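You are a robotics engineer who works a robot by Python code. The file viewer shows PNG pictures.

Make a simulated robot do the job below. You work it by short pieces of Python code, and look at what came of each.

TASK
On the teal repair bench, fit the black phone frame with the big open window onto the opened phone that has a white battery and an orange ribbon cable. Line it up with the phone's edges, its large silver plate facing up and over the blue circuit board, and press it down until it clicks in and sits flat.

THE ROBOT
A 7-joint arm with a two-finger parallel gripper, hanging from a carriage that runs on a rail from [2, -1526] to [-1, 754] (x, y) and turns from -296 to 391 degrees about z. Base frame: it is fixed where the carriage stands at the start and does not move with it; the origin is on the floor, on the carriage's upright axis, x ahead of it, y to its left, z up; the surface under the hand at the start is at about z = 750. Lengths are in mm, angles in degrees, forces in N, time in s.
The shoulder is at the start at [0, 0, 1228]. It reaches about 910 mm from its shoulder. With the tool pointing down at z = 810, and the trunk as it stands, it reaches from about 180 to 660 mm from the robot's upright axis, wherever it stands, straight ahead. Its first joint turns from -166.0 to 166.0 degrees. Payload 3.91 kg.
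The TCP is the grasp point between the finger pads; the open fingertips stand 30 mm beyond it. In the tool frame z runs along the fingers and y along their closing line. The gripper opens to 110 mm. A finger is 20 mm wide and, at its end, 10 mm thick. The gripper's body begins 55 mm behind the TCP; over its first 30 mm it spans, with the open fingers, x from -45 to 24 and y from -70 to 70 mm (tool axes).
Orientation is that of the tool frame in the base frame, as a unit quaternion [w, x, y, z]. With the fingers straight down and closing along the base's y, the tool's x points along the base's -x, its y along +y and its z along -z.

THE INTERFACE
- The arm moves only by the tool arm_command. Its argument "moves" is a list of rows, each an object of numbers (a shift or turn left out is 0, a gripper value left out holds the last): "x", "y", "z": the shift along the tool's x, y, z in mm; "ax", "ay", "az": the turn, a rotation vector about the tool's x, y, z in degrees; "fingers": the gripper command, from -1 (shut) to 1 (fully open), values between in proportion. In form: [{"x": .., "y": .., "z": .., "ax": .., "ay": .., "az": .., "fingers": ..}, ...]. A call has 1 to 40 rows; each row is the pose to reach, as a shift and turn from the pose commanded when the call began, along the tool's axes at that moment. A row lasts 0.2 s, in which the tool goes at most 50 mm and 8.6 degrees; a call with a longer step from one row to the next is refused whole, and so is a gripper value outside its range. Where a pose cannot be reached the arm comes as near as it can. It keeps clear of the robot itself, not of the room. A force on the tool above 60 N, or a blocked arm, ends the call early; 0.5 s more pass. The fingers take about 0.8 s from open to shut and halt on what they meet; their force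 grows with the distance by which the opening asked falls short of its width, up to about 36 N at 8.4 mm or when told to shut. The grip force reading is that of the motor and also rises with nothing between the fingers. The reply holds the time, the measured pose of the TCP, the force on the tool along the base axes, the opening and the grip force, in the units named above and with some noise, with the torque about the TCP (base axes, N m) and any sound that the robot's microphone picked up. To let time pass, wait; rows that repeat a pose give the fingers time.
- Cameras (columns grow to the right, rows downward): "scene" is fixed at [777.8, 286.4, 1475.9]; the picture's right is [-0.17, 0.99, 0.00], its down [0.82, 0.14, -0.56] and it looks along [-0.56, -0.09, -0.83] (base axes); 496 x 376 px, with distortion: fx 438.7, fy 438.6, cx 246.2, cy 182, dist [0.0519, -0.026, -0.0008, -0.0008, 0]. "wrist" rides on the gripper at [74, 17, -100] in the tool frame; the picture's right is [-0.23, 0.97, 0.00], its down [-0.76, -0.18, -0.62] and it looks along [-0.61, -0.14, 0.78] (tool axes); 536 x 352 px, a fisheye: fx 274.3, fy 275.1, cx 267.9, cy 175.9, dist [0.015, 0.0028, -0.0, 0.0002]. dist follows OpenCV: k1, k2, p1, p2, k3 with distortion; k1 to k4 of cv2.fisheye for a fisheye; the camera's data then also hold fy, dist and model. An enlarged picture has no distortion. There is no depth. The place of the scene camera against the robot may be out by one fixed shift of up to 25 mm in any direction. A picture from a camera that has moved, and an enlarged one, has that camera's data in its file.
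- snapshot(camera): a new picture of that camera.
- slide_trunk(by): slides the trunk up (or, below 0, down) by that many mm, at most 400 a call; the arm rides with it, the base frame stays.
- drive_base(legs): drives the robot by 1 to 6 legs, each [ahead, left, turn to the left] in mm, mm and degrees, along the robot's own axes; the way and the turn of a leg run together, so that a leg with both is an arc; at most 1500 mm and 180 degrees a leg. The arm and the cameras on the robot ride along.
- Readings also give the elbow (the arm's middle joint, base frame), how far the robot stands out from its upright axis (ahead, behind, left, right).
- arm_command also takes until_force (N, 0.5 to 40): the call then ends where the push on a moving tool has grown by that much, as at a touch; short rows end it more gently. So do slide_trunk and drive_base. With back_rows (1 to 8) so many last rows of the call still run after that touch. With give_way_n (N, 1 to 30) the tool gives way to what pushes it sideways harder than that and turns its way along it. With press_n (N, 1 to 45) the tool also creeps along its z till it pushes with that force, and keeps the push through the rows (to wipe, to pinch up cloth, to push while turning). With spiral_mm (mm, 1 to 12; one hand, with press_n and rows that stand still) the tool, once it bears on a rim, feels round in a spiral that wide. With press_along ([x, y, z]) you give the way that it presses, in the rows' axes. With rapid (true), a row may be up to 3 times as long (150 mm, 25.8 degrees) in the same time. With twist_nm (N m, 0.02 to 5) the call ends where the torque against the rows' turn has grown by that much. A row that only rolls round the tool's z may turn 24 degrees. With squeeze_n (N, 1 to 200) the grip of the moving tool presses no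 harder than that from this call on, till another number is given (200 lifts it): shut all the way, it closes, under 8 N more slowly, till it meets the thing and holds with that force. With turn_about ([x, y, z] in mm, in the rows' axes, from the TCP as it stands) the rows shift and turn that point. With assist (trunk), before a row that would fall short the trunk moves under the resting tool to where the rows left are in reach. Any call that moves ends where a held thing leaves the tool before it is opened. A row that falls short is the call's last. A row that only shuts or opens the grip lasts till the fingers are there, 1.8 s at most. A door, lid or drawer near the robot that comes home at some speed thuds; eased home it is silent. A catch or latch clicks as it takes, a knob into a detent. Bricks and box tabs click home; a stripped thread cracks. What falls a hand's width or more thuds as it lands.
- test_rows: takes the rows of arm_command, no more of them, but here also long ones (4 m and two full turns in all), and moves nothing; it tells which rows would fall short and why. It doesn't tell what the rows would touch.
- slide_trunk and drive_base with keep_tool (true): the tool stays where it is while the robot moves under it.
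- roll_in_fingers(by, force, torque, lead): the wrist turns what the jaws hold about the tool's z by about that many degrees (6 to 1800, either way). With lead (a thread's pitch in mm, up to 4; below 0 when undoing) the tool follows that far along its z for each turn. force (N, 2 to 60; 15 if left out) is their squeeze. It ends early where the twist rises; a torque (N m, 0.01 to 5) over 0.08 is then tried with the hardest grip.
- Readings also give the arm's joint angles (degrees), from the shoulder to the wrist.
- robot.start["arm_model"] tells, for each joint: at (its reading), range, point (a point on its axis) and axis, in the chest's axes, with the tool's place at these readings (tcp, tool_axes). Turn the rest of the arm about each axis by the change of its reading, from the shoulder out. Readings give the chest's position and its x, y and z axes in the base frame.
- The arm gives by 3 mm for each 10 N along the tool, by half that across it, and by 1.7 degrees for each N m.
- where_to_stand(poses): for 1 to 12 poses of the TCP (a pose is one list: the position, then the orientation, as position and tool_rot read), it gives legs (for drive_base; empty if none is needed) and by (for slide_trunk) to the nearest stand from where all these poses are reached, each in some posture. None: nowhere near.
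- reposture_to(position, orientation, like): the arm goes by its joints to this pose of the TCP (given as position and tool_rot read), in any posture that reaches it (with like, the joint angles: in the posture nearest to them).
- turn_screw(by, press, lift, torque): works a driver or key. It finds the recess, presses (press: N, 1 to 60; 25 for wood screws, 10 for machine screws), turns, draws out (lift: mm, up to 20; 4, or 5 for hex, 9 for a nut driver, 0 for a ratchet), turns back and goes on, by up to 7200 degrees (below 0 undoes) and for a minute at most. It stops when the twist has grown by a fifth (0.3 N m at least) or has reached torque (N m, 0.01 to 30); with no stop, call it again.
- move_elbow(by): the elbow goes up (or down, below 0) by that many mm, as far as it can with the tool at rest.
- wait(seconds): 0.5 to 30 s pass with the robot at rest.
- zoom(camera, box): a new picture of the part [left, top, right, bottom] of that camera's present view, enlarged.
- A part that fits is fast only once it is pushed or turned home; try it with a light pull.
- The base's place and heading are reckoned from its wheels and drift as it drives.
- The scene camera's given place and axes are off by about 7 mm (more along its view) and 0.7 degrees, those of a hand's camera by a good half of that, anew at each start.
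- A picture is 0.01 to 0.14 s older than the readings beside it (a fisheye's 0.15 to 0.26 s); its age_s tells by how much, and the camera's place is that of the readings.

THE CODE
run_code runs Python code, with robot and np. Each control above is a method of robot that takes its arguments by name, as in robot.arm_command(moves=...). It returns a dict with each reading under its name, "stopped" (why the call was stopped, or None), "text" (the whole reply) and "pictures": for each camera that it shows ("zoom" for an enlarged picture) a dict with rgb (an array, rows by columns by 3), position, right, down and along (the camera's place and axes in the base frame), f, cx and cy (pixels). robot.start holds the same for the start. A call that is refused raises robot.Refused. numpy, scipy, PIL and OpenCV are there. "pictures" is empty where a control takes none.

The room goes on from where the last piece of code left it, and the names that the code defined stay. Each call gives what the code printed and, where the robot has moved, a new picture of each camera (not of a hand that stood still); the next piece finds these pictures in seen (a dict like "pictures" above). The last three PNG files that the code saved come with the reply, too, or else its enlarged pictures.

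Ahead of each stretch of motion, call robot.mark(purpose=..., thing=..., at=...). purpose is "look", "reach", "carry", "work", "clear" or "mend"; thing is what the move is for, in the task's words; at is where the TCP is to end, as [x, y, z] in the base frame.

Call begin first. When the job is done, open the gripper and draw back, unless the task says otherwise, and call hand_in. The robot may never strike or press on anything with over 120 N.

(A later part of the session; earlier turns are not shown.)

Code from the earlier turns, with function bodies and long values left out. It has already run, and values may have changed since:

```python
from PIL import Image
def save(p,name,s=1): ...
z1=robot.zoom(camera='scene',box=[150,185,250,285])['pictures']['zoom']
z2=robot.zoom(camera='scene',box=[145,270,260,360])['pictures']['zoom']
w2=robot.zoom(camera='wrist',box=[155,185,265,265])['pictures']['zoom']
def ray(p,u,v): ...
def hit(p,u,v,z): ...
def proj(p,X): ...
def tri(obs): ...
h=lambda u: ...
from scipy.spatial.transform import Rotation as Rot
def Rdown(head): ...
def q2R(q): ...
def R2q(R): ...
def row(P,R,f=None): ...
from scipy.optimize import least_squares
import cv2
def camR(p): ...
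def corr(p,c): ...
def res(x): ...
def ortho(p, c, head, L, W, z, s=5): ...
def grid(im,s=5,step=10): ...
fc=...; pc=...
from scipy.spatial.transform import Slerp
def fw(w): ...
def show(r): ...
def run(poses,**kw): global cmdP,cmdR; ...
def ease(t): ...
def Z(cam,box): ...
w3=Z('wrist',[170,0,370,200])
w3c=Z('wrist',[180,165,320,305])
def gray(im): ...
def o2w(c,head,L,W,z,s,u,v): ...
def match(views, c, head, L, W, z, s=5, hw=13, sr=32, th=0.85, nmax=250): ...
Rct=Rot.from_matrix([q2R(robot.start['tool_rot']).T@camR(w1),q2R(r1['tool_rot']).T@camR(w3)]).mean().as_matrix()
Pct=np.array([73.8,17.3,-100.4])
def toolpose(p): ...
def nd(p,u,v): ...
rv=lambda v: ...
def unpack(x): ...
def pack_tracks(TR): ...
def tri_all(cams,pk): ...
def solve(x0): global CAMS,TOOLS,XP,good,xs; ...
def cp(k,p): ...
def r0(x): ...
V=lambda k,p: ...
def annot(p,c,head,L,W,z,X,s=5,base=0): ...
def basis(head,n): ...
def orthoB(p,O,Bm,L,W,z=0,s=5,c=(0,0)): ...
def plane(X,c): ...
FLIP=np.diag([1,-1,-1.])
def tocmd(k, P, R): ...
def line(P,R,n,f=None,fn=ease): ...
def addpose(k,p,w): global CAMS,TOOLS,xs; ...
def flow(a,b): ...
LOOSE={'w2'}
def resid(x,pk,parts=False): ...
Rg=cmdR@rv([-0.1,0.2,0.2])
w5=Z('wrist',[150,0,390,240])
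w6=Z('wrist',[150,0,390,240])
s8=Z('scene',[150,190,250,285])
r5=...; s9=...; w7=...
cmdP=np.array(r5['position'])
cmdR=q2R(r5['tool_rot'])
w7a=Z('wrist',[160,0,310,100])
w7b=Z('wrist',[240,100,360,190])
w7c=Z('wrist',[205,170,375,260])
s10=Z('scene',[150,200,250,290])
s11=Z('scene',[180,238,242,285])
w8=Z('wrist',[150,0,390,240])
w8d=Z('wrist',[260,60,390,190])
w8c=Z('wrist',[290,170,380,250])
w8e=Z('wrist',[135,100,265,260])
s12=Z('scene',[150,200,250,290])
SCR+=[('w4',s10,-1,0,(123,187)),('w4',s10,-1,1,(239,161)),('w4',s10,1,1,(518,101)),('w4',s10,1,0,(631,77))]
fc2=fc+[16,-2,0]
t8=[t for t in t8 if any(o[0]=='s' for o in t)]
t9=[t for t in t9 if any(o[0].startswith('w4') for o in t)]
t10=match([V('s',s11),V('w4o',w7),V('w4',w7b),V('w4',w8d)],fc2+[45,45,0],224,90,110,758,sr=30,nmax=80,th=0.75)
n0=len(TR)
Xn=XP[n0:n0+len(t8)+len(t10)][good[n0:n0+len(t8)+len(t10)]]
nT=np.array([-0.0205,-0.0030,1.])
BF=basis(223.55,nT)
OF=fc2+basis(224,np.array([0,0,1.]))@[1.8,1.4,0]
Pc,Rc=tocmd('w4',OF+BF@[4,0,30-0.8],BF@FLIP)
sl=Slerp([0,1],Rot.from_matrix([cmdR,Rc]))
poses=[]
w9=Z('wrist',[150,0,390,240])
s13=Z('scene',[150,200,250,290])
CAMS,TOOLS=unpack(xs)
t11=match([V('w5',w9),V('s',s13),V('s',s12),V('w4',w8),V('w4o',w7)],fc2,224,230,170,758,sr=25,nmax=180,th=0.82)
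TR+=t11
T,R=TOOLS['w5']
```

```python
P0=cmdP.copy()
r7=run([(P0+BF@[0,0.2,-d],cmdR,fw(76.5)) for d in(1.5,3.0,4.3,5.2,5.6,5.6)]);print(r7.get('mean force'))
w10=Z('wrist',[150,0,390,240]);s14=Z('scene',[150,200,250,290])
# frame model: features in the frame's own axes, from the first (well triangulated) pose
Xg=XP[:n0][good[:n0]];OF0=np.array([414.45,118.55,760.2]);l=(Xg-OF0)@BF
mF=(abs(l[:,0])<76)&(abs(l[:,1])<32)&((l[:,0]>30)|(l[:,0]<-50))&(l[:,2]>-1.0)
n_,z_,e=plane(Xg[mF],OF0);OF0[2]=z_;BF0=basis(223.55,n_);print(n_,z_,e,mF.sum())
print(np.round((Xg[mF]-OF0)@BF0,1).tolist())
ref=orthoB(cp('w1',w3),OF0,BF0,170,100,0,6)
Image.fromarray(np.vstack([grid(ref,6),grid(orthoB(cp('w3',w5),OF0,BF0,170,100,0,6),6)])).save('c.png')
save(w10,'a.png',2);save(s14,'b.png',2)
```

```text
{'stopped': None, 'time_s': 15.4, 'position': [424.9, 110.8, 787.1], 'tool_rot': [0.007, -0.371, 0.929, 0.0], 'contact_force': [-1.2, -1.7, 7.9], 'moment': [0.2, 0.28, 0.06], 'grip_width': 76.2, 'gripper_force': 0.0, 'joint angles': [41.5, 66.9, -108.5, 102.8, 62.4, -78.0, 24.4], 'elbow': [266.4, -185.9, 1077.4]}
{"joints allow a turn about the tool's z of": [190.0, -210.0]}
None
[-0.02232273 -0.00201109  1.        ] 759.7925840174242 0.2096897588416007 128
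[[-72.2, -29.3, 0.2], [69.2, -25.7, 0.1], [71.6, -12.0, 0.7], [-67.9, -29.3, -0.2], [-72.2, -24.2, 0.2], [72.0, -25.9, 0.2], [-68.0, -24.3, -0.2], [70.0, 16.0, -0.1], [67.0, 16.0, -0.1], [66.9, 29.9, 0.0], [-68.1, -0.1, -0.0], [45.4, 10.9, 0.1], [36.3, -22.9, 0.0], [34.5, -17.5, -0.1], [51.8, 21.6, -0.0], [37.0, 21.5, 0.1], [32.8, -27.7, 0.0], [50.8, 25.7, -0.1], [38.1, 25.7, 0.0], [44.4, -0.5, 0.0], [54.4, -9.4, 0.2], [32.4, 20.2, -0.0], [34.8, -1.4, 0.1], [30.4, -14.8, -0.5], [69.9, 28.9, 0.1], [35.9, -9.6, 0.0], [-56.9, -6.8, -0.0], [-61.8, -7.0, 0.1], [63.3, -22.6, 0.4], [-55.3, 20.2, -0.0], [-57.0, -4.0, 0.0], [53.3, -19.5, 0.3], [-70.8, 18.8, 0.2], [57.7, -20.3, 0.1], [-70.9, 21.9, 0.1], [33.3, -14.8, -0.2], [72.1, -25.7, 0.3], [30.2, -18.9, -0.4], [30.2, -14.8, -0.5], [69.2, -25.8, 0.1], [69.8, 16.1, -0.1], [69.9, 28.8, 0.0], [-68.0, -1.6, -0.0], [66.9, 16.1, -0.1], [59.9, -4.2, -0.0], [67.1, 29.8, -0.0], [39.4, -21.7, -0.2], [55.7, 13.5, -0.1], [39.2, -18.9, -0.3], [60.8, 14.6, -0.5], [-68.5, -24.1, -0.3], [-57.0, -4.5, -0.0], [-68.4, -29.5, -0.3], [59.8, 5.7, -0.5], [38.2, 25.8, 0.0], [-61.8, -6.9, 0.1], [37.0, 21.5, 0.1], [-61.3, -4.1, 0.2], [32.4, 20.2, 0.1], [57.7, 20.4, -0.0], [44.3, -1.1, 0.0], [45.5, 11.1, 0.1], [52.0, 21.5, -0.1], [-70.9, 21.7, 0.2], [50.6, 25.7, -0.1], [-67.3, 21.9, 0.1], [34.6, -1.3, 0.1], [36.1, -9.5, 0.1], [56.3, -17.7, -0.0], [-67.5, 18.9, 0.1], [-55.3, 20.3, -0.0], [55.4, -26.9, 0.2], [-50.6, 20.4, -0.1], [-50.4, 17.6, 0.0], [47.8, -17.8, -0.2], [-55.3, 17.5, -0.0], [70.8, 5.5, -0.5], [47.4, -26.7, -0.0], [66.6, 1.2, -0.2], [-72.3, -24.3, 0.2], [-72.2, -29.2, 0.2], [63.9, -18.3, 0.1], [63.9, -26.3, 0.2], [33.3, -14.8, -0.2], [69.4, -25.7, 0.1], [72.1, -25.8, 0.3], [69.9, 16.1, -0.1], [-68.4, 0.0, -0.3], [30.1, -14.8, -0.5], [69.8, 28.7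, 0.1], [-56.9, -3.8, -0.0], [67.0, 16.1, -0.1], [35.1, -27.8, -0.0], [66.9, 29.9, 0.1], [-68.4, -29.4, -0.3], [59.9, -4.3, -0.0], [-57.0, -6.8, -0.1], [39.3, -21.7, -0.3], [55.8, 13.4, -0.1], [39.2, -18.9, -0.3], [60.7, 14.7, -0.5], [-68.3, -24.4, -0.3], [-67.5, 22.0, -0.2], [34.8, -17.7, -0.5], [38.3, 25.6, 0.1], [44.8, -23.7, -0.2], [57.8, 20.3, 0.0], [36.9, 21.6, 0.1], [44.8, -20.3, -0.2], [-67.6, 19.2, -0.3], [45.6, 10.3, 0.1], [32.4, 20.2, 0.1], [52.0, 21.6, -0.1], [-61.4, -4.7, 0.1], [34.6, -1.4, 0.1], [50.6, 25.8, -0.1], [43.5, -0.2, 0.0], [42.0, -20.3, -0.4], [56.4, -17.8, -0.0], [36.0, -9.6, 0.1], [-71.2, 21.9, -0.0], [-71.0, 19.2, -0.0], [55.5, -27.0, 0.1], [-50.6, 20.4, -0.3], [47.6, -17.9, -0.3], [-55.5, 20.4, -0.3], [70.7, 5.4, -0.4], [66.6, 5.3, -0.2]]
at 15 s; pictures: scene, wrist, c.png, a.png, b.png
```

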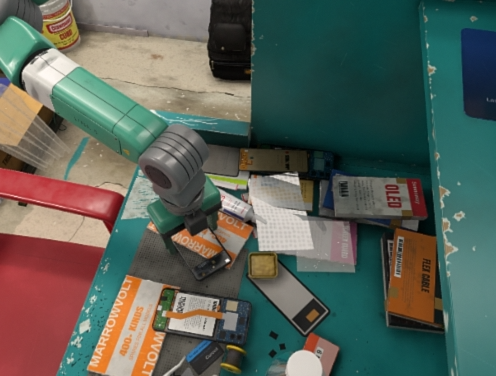

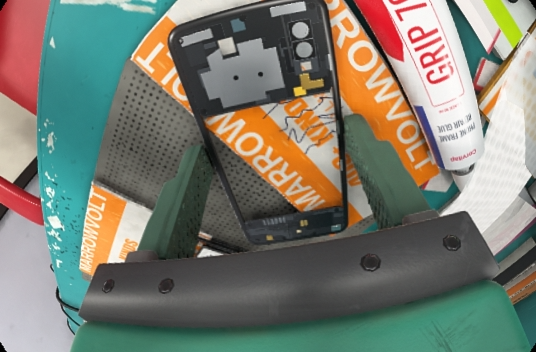

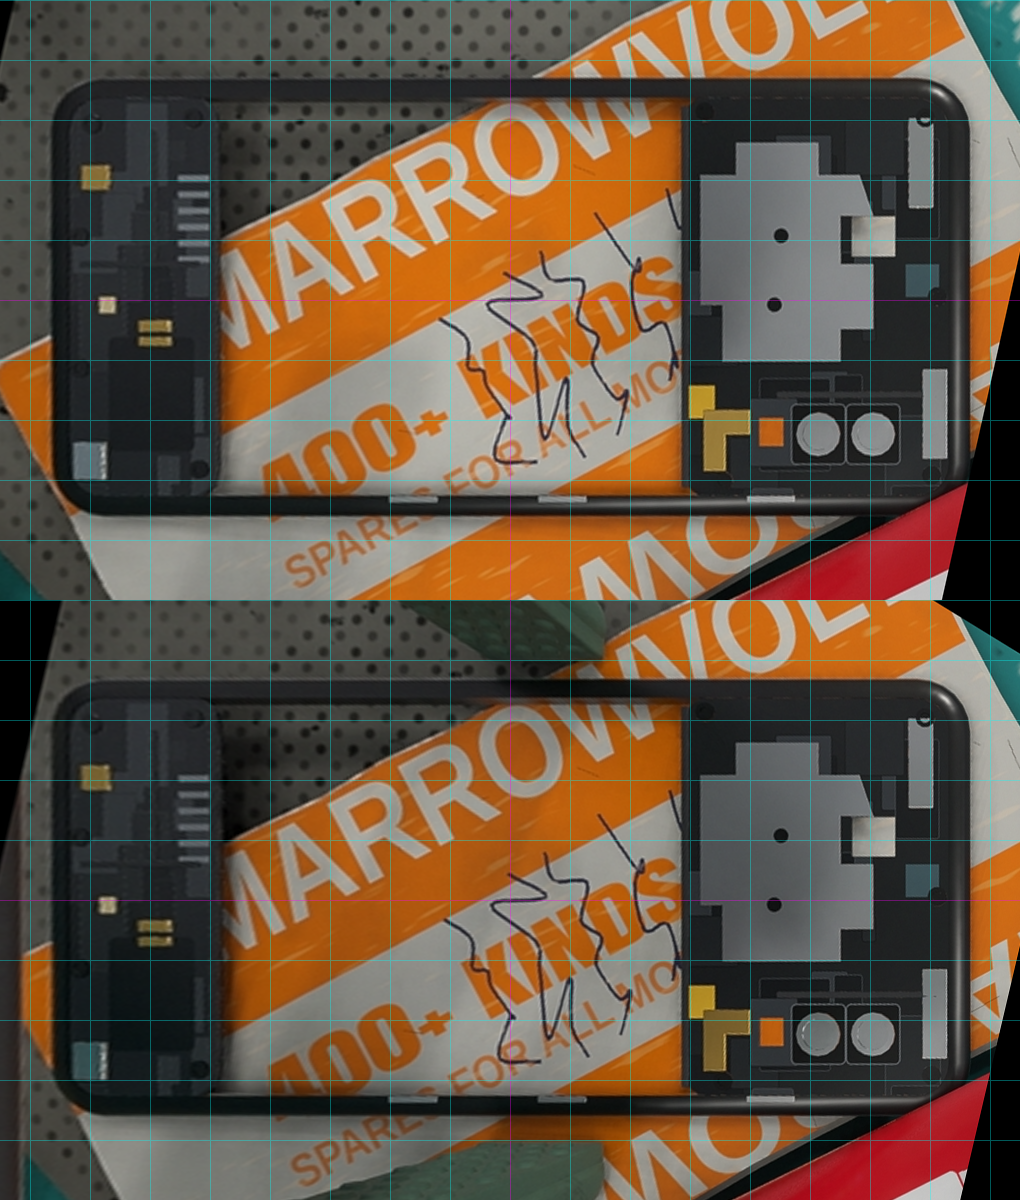

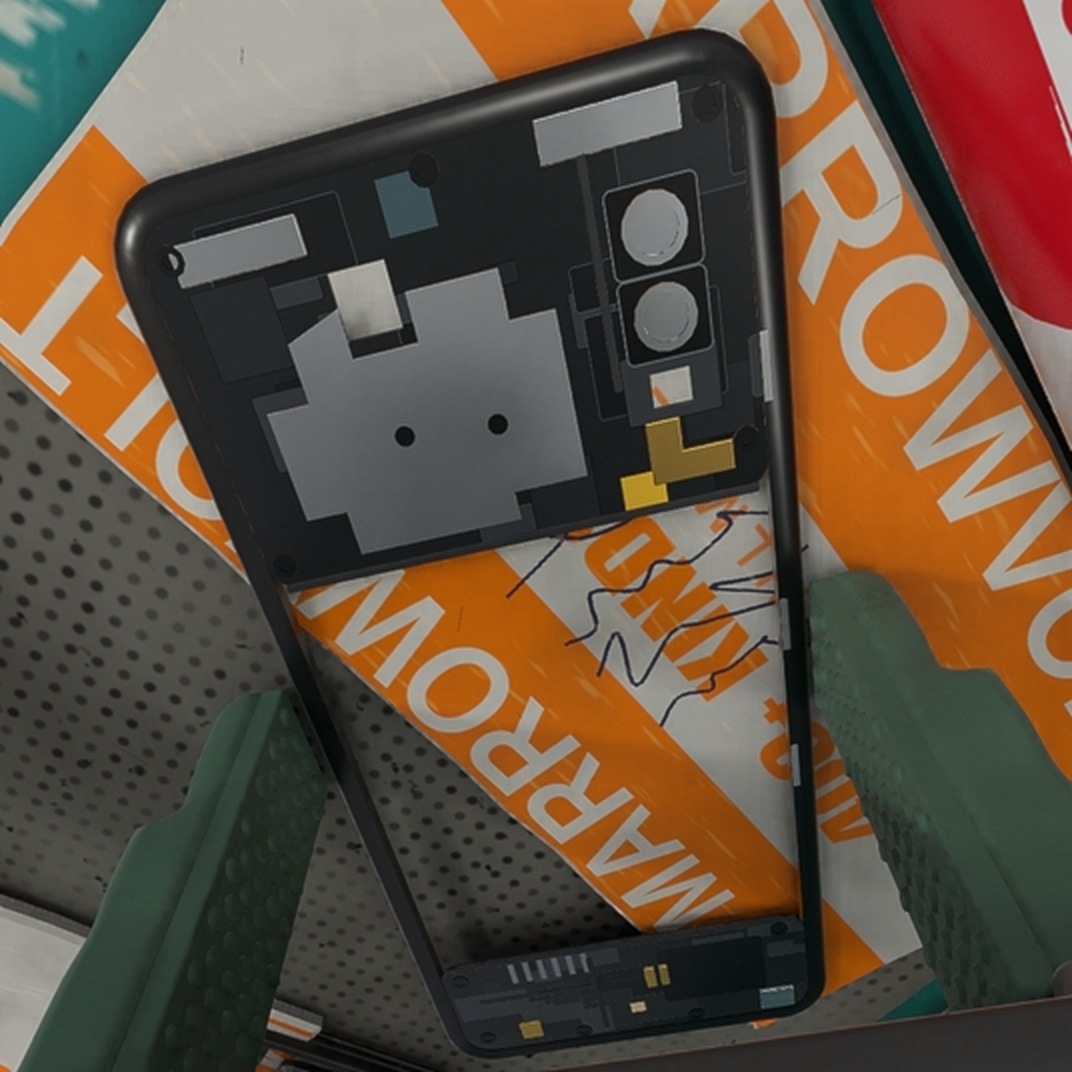

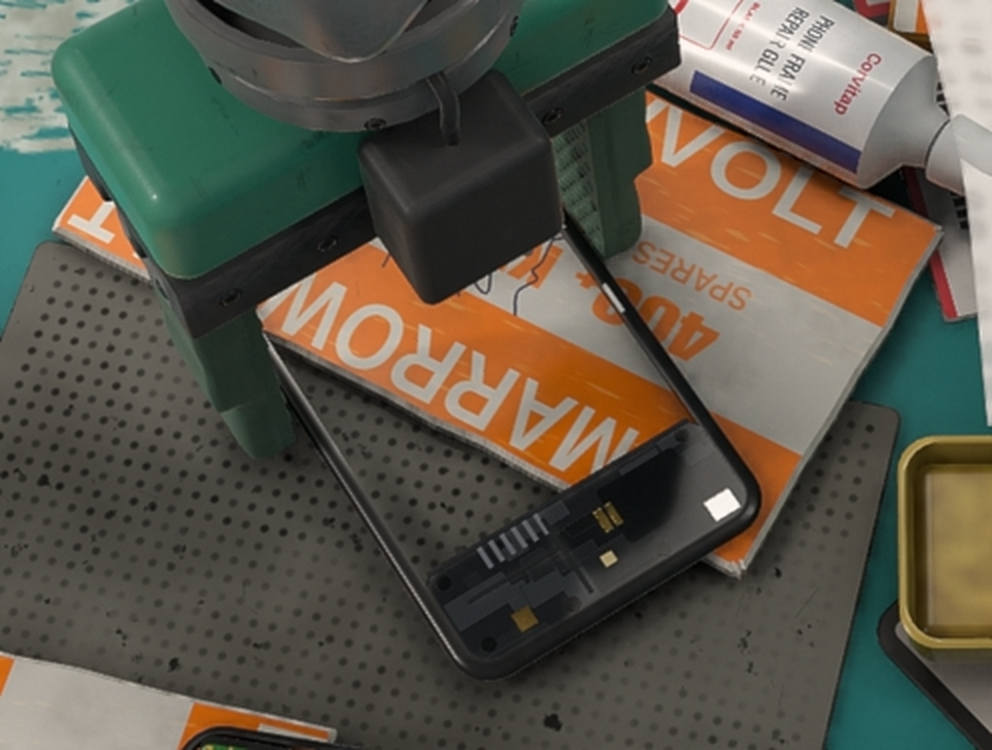

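```python
OF0=OF0+BF0@[0.15,0.5,0]
def toolcam(p):
    q=dict(p);q['position']=Pct+Rct@xs[6:9];q['right'],q['down'],q['along']=(Rct@rv(xs[9:12])).T;return q
def patch(p,O,Bm,x,hw,s=6):
    return gray(orthoB(p,O,Bm,(2*hw+1)/s+1e-6,(2*hw+1)/s+1e-6,x[2],s,(x[0],x[1])))
def model(p,O,Bm,pts,hw=11): return [(np.array(x,float),patch(p,O,Bm,x,hw)) for x in pts]
fp=[(45.2,10.3,0),(44,-1.2,0),(37.8,25.8,0),(51.2,25.8,0),(31.6,20.4,0),(58,20.4,0),(35.3,-10.6,0),(54.9,-10.6,0),(60.4,-5.3,0),(31.6,-1.2,0),(68.3,14.8,0),(70.6,-12.1,0),(70.6,-26.9,0),(31.8,-14.8,-0.2),(34,-29,0),(39.8,-20.8,0),(51.2,-22.8,0),(60.3,-22.8,0),
(-69.3,19.9,0),(-67.3,-1.3,0),(-59.3,-6,0),(-70.5,-27.2,0),(-53,19.7,0),(-53,6.5,0),(-16.3,-33.7,-0.1),(8.5,-33.7,-0.1),(43.3,-33.7,-0.1)]
MF=model(cp('w1',w3),OF0,BF0,fp)
def track(M,ps,O,Bm,srs=(24,8,5),th=0.7,s=6,verbose=True):
    if isinstance(ps,dict):ps=[ps]
    O=np.array(O,float)
    for sr in srs:
        obs=[]
        for p in ps:
          for x,T in M:
            hw=T.shape[0]//2;im=patch(p,O,Bm,x,hw+sr)
            if im.min()<0.3:continue
            S=cv2.matchTemplate(im,T,cv2.TM_CCOEFF_NORMED);j,i=np.unravel_index(S.argmax(),S.shape)
            if S[j,i]<th or min(i,j)<1 or max(i,j)>2*sr-1:continue
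            di=0.5*(S[j,i-1]-S[j,i+1])/(S[j,i-1]-2*S[j,i]+S[j,i+1]);dj=0.5*(S[j-1,i]-S[j+1,i])/(S[j-1,i]-2*S[j,i]+S[j+1,i])
            Y=O+Bm@(x+[(i+di-sr)/s,-(j+dj-sr)/s,0]);d=Y-p['position'];obs.append((x,p['position'],d/np.linalg.norm(d)))
        X,C,D=[np.array(a) for a in zip(*obs)]
        f=lambda v:np.cross(O+v[:3]+X@(Bm@rv(v[3:])).T-C,D).ravel()
        so=least_squares(f,least_squares(f,np.zeros(6),loss='soft_l1',f_scale=0.2).x,loss='cauchy',f_scale=0.1);O=O+so.x[:3];Bm=Bm@rv(so.x[3:])
    if verbose:print('  n',len(obs),'med',np.round(np.median(np.linalg.norm(so.fun.reshape(-1,3),axis=1)),3))
    return O,Bm
def inhand(p,O=(-4.5,0,27.5)):
    O,Bm=track(MF,toolcam(p),O,FLIP)
    print('centre',np.round(O,2),'rot',np.round(np.degrees(Rot.from_matrix(Bm@FLIP).as_rotvec()),2),'depth -y,+y',[round(30-(O+Bm@[-O[0],y,0])[2],2) for y in(36.5,-36.5)]);return O,Bm
for p in(w5,w6,w10):inhand(p)
```

```text
n 24 med 0.037
centre [-4.37 -0.4  27.71] rot [ 0.09  0.13 -0.28] depth -y,+y [np.float64(2.36), np.float64(2.25)]
  n 23 med 0.044
centre [-4.050e+00  2.000e-02  2.748e+01] rot [ 0.16 -0.01 -0.11] depth -y,+y [np.float64(2.62), np.float64(2.42)]
  n 22 med 0.033
centre [-3.29  0.68 27.58] rot [0.11 0.13 0.07] depth -y,+y [np.float64(2.5), np.float64(2.36)]
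at 15 s; pictures: none, as the robot has not moved
```

```python
c=[345,150,0]
ims=[grid(ortho(cp(k,p),c,90,200,100,768),5) for k,p in(('s',z1),('s',s8),('s',s13))]
Image.fromarray(np.vstack(ims)).save('a.png')
w10t=Z('wrist',[320,0,490,190])
ims=[grid(ortho(cp(k,p),c,90,200,100,765),5) for k,p in(('w1',w3),('w3',w5),('w5',w9))]
Image.fromarray(np.vstack(ims)).save('b.png')
wf=Z('wrist',[185,135,235,185]);save(wf,'c.png',2)
```

```text
at 15 s; pictures: a.png, b.png, c.png
```

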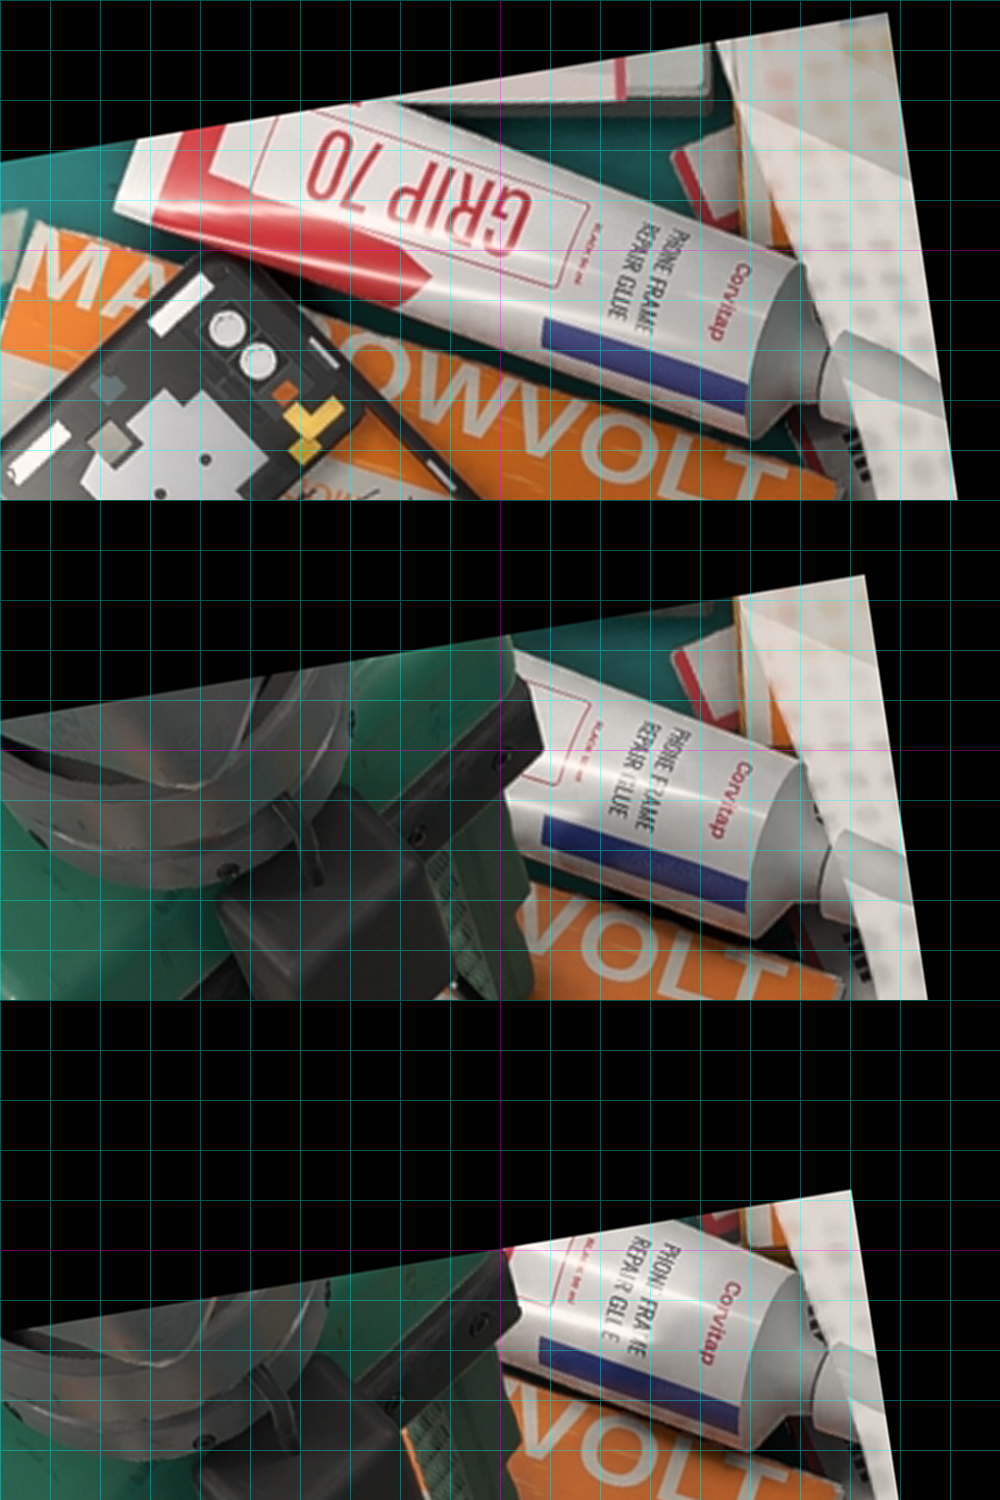

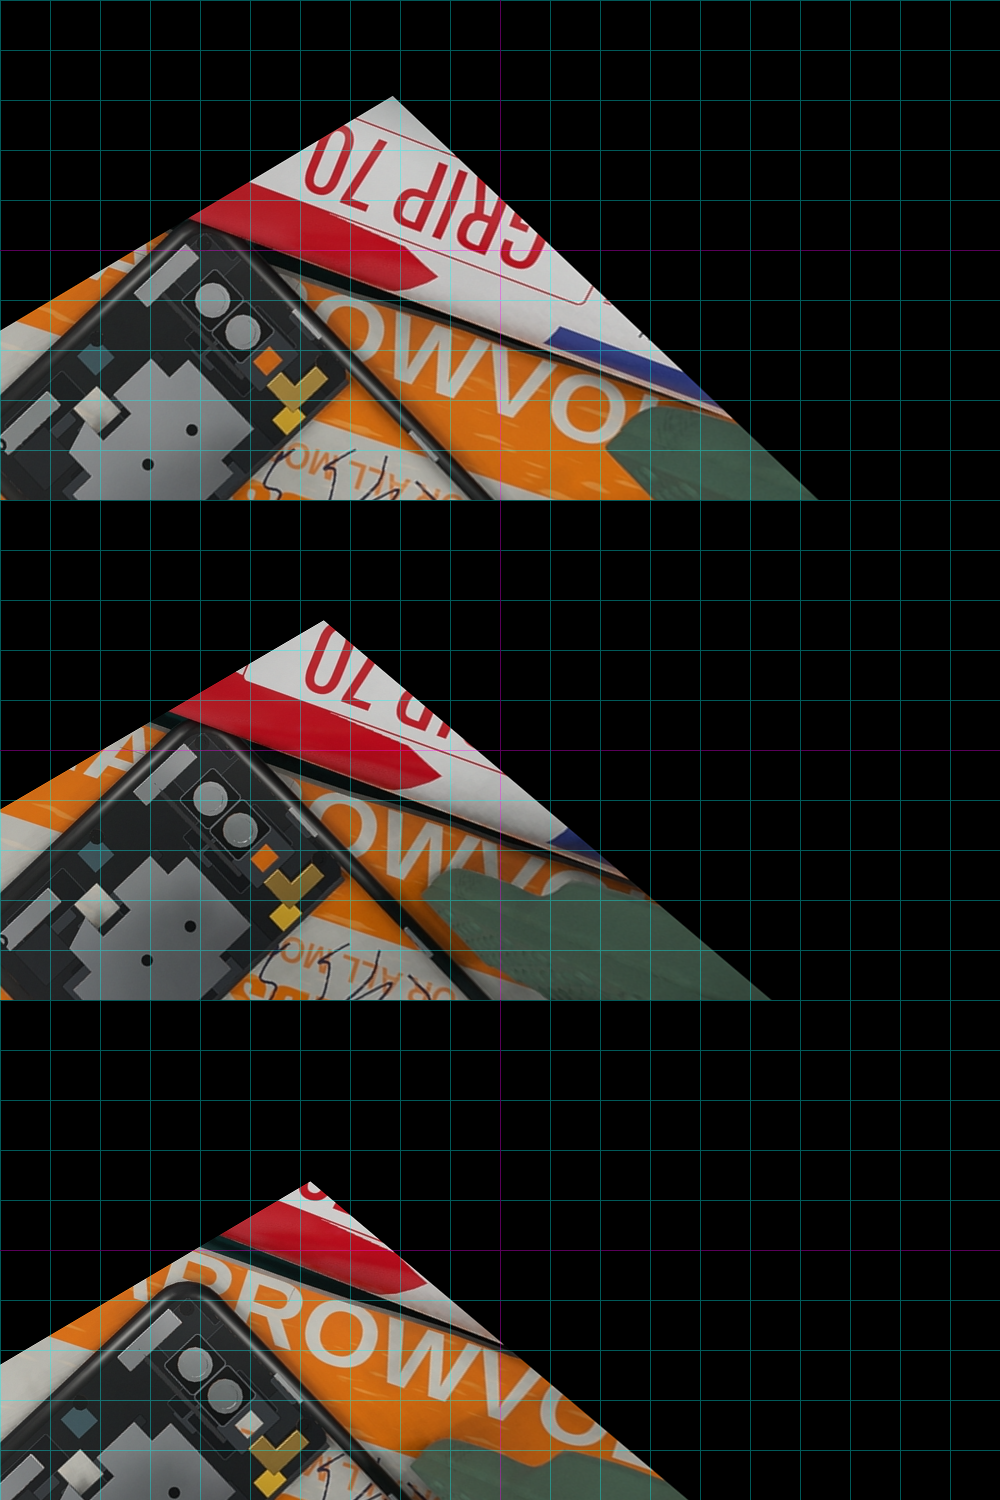

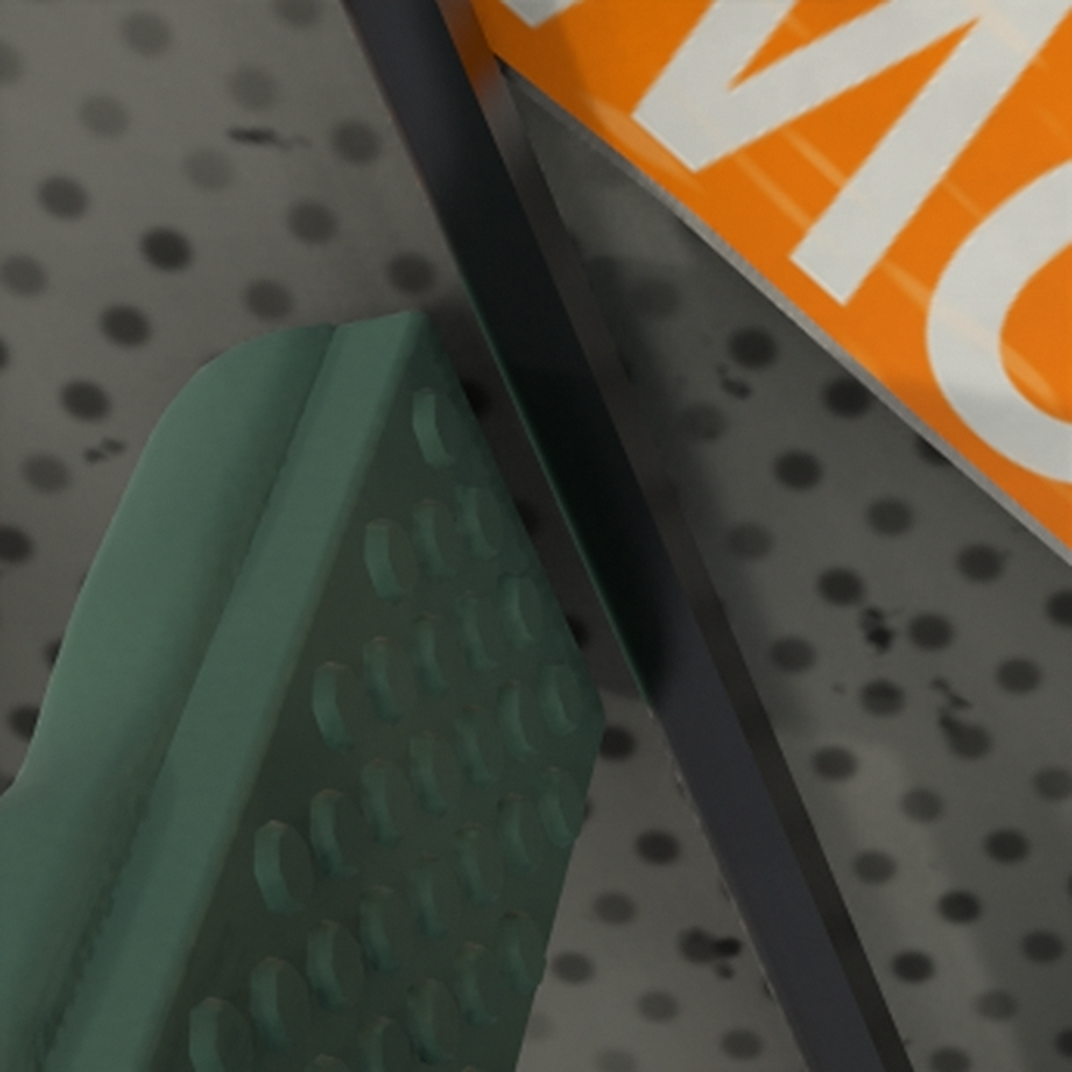

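```python
Pg=cmdP+BF@[0,-0.3,0.5]
r8=run([(Pg,cmdR,fw(70.0)),(Pg,cmdR,fw(70.0))])
w11=Z('wrist',[150,0,390,240]);inhand(w11)
r9=run([(Pg+d,cmdR,None) for d in([0,0,1.5],[0.2,0,3.5],[0.6,-0.2,5.5],[1,-0.3,6.5])])
w12=Z('wrist',[150,0,390,240]);inhand(w12)
save(w12,'a.png',2)
```

```text
{'stopped': None, 'time_s': 16.3, 'position': [424.5, 111.0, 787.1], 'tool_rot': [0.011, -0.372, 0.928, 0.001], 'contact_force': [-0.9, 1.0, 6.3], 'moment': [0.1, 0.13, 0.03], 'grip_width': 73.3, 'gripper_force': 13.7, 'joint angles': [41.7, 66.9, -108.5, 103.1, 62.0, -77.8, 24.5], 'elbow': [265.1, -188.0, 1074.7]}
{"joints allow a turn about the tool's z of": [190.0, -210.0]}
  n 23 med 0.044
centre [-3.190e+00  2.000e-02  2.736e+01] rot [0.32 0.29 0.12] depth -y,+y [np.float64(2.86), np.float64(2.45)]
{'stopped': None, 'time_s': 17.4, 'position': [425.0, 111.5, 790.8], 'tool_rot': [0.01, -0.372, 0.928, -0.003], 'contact_force': [0.1, -0.3, -0.2], 'moment': [0.0, 0.02, 0.02], 'grip_width': 73.3, 'gripper_force': 14.6, 'joint angles': [41.4, 67.3, -108.2, 103.4, 62.1, -78.5, 24.8], 'elbow': [268.1, -185.4, 1080.9]}
{"joints allow a turn about the tool's z of": [190.0, -200.0]}
  n 23 med 0.044
centre [-3.190e+00  1.000e-02  2.737e+01] rot [0.33 0.29 0.12] depth -y,+y [np.float64(2.86), np.float64(2.44)]
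at 17 s; pictures: scene, wrist, a.png
```

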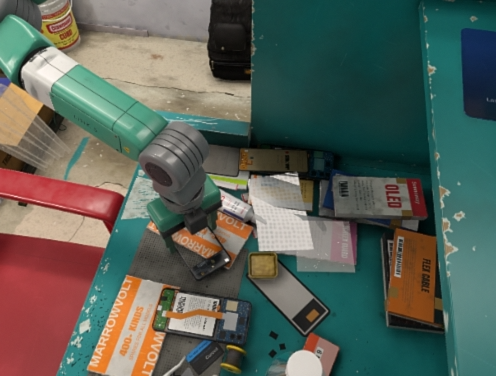

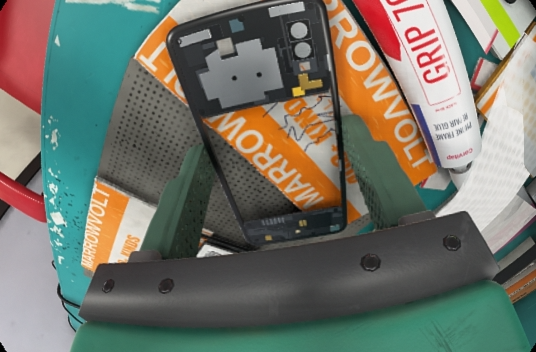

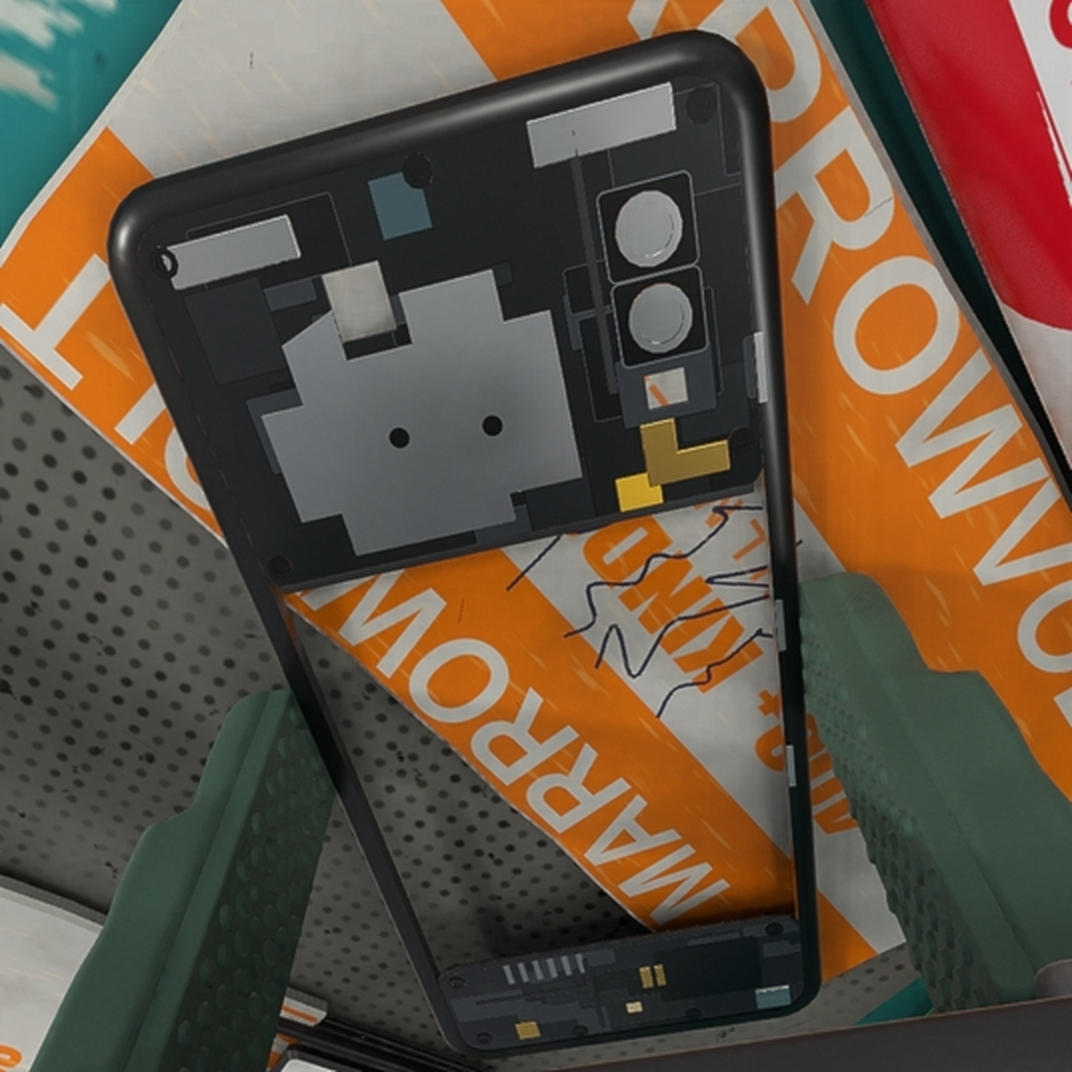

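```python
def phonepose():
    Xg=XP[good];l=(Xg-pc)@basis(90,np.array([0,0,1.]))
    mP=(l[:,0]>-45)&(l[:,0]<20)&(abs(l[:,1]+2)<27)
    nP,zP,e=plane(Xg[mP],pc)
    Q=np.array([hit(cp('s',z2),u/2,v/2,zP-1.5+dz) for (u,v),dz in zip([(165,138),(915,258),(858,630),(65,495)],(1.6,-1.6,-1.6,1.6))])
    return np.r_[Q.mean(0)[:2],zP],basis(90,nP)
OP,BP=phonepose();print(OP,BP[:,2])
Oh,Bh=inhand(w12)
offs=np.array([-0.9,0.7,1.6])
Rh=BP@Bh.T;Ph=OP+BP@[0,0,2+11]-Rh@Oh-offs;print(Ph)
robot.mark(purpose='carry',thing='black phone frame',at=[float(v) for v in Ph-[0,0,11]])
S=cmdP.copy()
r10=run([(S+d,cmdR,None) for d in([3,-0.5,2],[9,-1.5,5],[16,-2,8.5],[22,-2,11.5])])
w13=Z('wrist',[150,0,390,240]);O2,B2=inhand(w13)
if np.linalg.norm(O2-Oh)<0.15 and r10['stopped'] is None:
    A=cmdP.copy();C1=A+[40,-3,18];C2=Ph+[-22,-35,16]
    sl=Slerp([0,1],Rot.from_matrix([cmdR,Rh]))
    wv=np.array([.2,.55,.85]+[1]*13+[.85,.5,.2,.04,0,0]);rot=np.cumsum(wv)/wv.sum()
    tv=np.array([.8]+[1]*16+[.9,.7,.4,.1,.01]);tt=np.cumsum(tv)/tv.sum()
    poses=[((1-t)**3*A+3*t*(1-t)**2*C1+3*t*t*(1-t)*C2+t**3*Ph,sl(min(q,1)).as_matrix(),None) for t,q in zip(tt,rot)]
    r11=run(poses)
    w14=Z('wrist',[150,0,390,240]);s15=Z('scene',[145,260,260,360]);save(w14,'a.png',2);save(s15,'b.png',2);inhand(w14)
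```

```text
[558.20595396 162.01738593 759.63354973] [-7.97525675e-04  2.30485706e-02  9.99734028e-01]
  n 23 med 0.044
centre [-3.190e+00  1.000e-02  2.737e+01] rot [0.33 0.29 0.12] depth -y,+y [np.float64(2.86), np.float64(2.44)]
[558.89988396 165.57827818 798.29500171]
{'stopped': None, 'time_s': 18.5, 'position': [447.3, 109.5, 803.4], 'tool_rot': [0.01, -0.372, 0.928, -0.004], 'contact_force': [0.5, -0.6, 0.8], 'moment': [-0.01, 0.04, -0.01], 'grip_width': 73.3, 'gripper_force': 13.7, 'joint angles': [40.1, 68.2, -105.7, 100.2, 64.3, -79.0, 22.0], 'elbow': [274.5, -182.1, 1087.6]}
{"joints allow a turn about the tool's z of": [190.0, -200.0]}
  n 22 med 0.037
centre [-3.21  0.   27.41] rot [0.35 0.29 0.12] depth -y,+y [np.float64(2.83), np.float64(2.39)]
{'stopped': None, 'time_s': 23.1, 'position': [559.9, 166.9, 798.3], 'tool_rot': [0.013, 0.704, 0.71, -0.007], 'contact_force': [0.5, -0.2, 0.1], 'moment': [0.02, 0.03, -0.03], 'grip_width': 73.3, 'gripper_force': 14.2, 'joint angles': [17.7, 57.5, -78.4, 67.2, 54.5, -87.9, 136.7], 'elbow': [300.9, -58.3, 1040.9]}
{"joints allow a turn about the tool's z of": [40.0, -310.0]}
  n 20 med 0.053
centre [-3.3  -0.03 27.47] rot [-0.27  0.36  0.1 ] depth -y,+y [np.float64(2.38), np.float64(2.72)]
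at 23 s; pictures: scene, wrist, a.png, b.png
```

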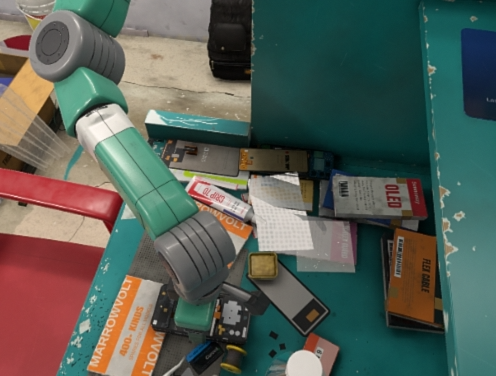

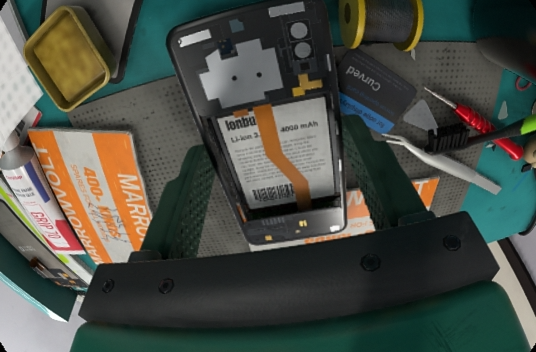

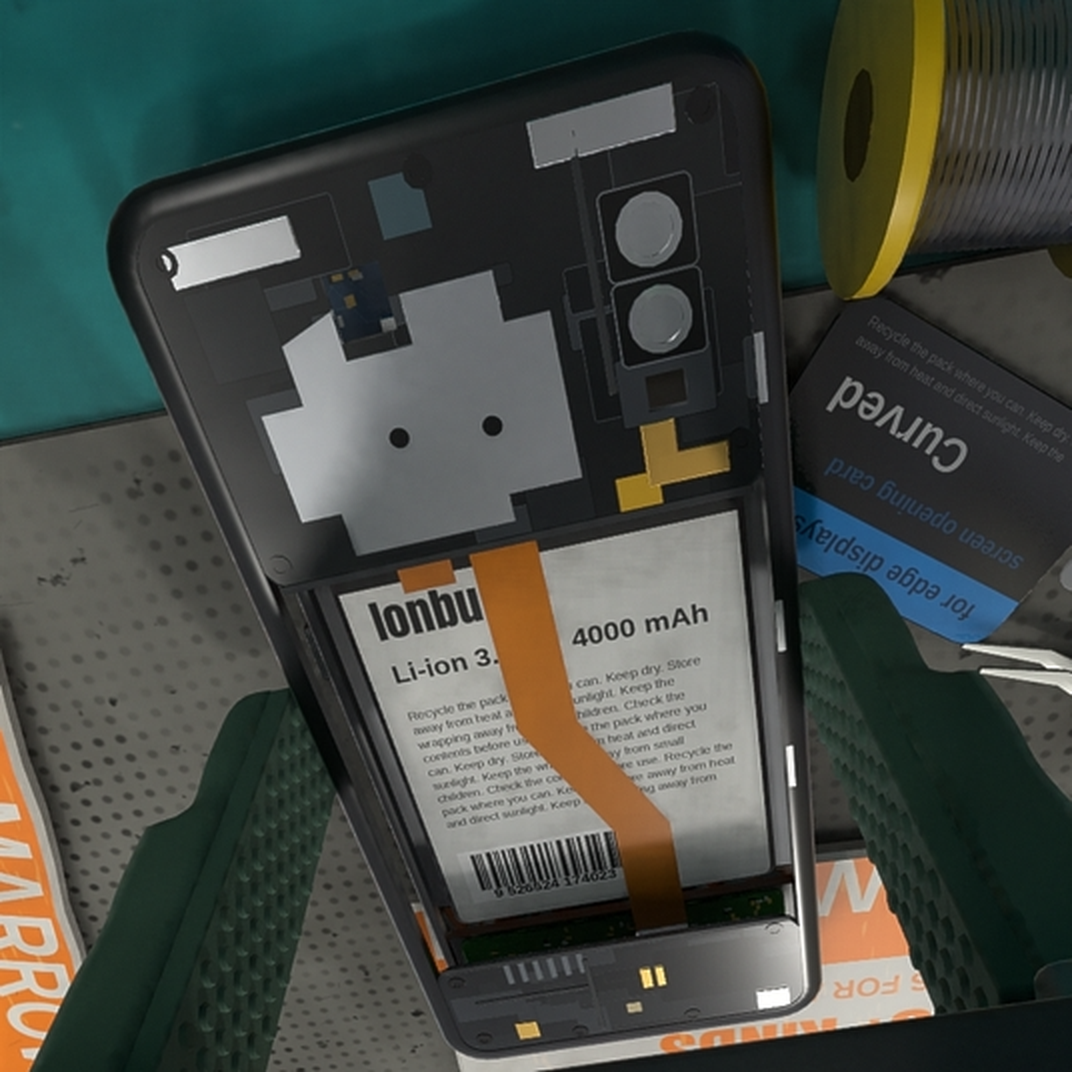

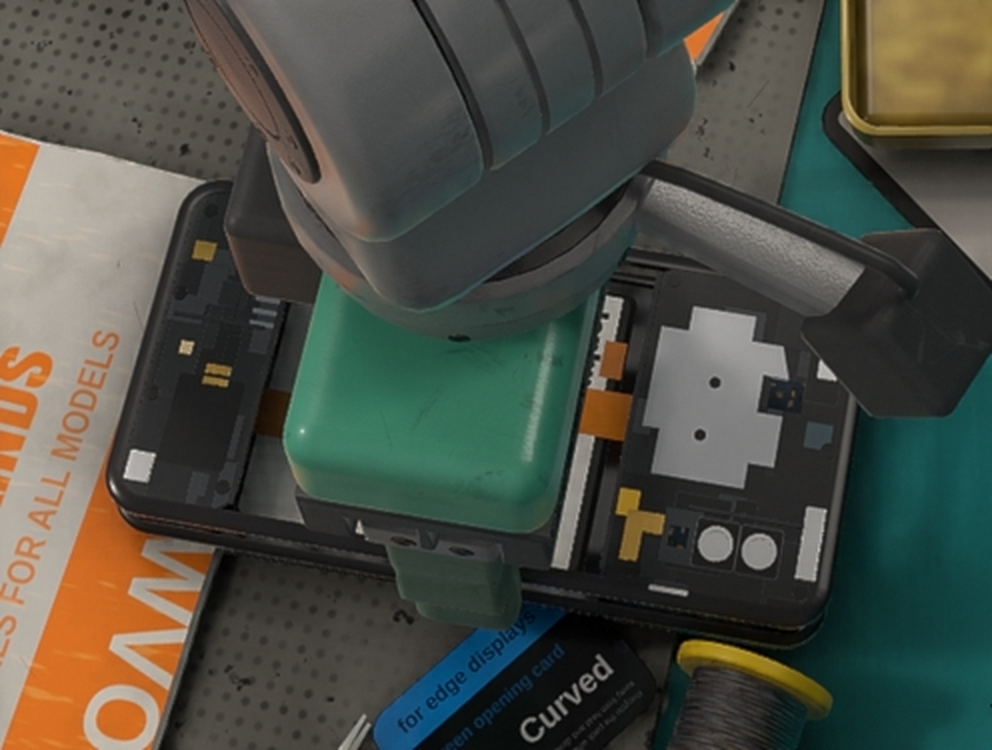

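```python
w14a=Z('wrist',[205,90,350,225]);w14b=Z('wrist',[325,30,445,160]);w14c=Z('wrist',[330,165,445,255])
addpose('w6',w14,73.3);xs[-6:]=0;CAMS,TOOLS=unpack(xs)
t12=match([V('s',z2),V('w6',w14a),V('w6',w14b),V('w6',w14c),V('w4o',w7),V('w0',w2),V('w1',w3c)],pc,90,220,160,759,nmax=220,sr=25)
t12=[t for t in t12 if any(o[0]=='w6' for o in t)];print(len(t12))
TR+=t12;solve(xs)
OP,BP=phonepose();print(OP,BP[:,2])
vs=[('s',z2),('w0',w2),('w4o',w7),('w1',w3c),('w4',w7c),('w6',w14)]
ims=[grid((255*(orthoB(cp(k,p),OP,BP,170,86,-1.5,7)/255.)**0.6).astype(np.uint8),7) for k,p in vs]
for i,n in enumerate('abc'):Image.fromarray(np.vstack(ims[2*i:2*i+2])).save(n+'.png')
```

```text
102
[-1.474e+01 -9.780e+00  1.213e+01 -2.100e-01 -1.400e-01 -1.100e-01
 -3.770e+00 -4.640e+00  2.520e+00  2.300e-01 -1.000e-02 -3.200e-01
  9.610e+00 -2.340e+01 -6.273e+01  4.568e+01  2.493e+01]
[[ 0.94 -1.27 -0.83 -0.   -0.03  0.06]
 [ 1.33 -0.41  0.09  0.    0.06  0.04]
 [-0.97  1.3   2.8   0.01  0.16 -0.04]
 [-0.23  1.11 -0.07 -0.02 -0.01 -0.  ]
 [-0.23 -0.31 -0.46  0.18 -0.17 -0.04]
 [ 0.84  0.5   0.13 -0.04  0.07 -0.08]
 [-1.02 -0.04 -1.67  0.01  0.06  1.94]
 [-1.31  0.48  0.66 -0.11  0.13  0.09]
 [-1.31 -0.07  0.49 -0.04 -0.1  -0.07]]
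cost 528.7791151255781 median 0.03221707075007908 good 0.9443231441048034
[1.2 0.7 0.6 0.8 1.4 1.2 0.9 0.9 1.6 1.  1.8 1.1 1.4 0.4 0.7 0.4 1.2 0.2
 0.7 0.9 1.2 1.5 0.7 1.  0.3 2.2 1.7 1.1 0.4 1.  0.6 0.8]
[558.6008408  162.16954983 759.17209303] [8.20728380e-04 2.25250488e-02 9.99745942e-01]
at 23 s; pictures: a.png, b.png, c.png
```

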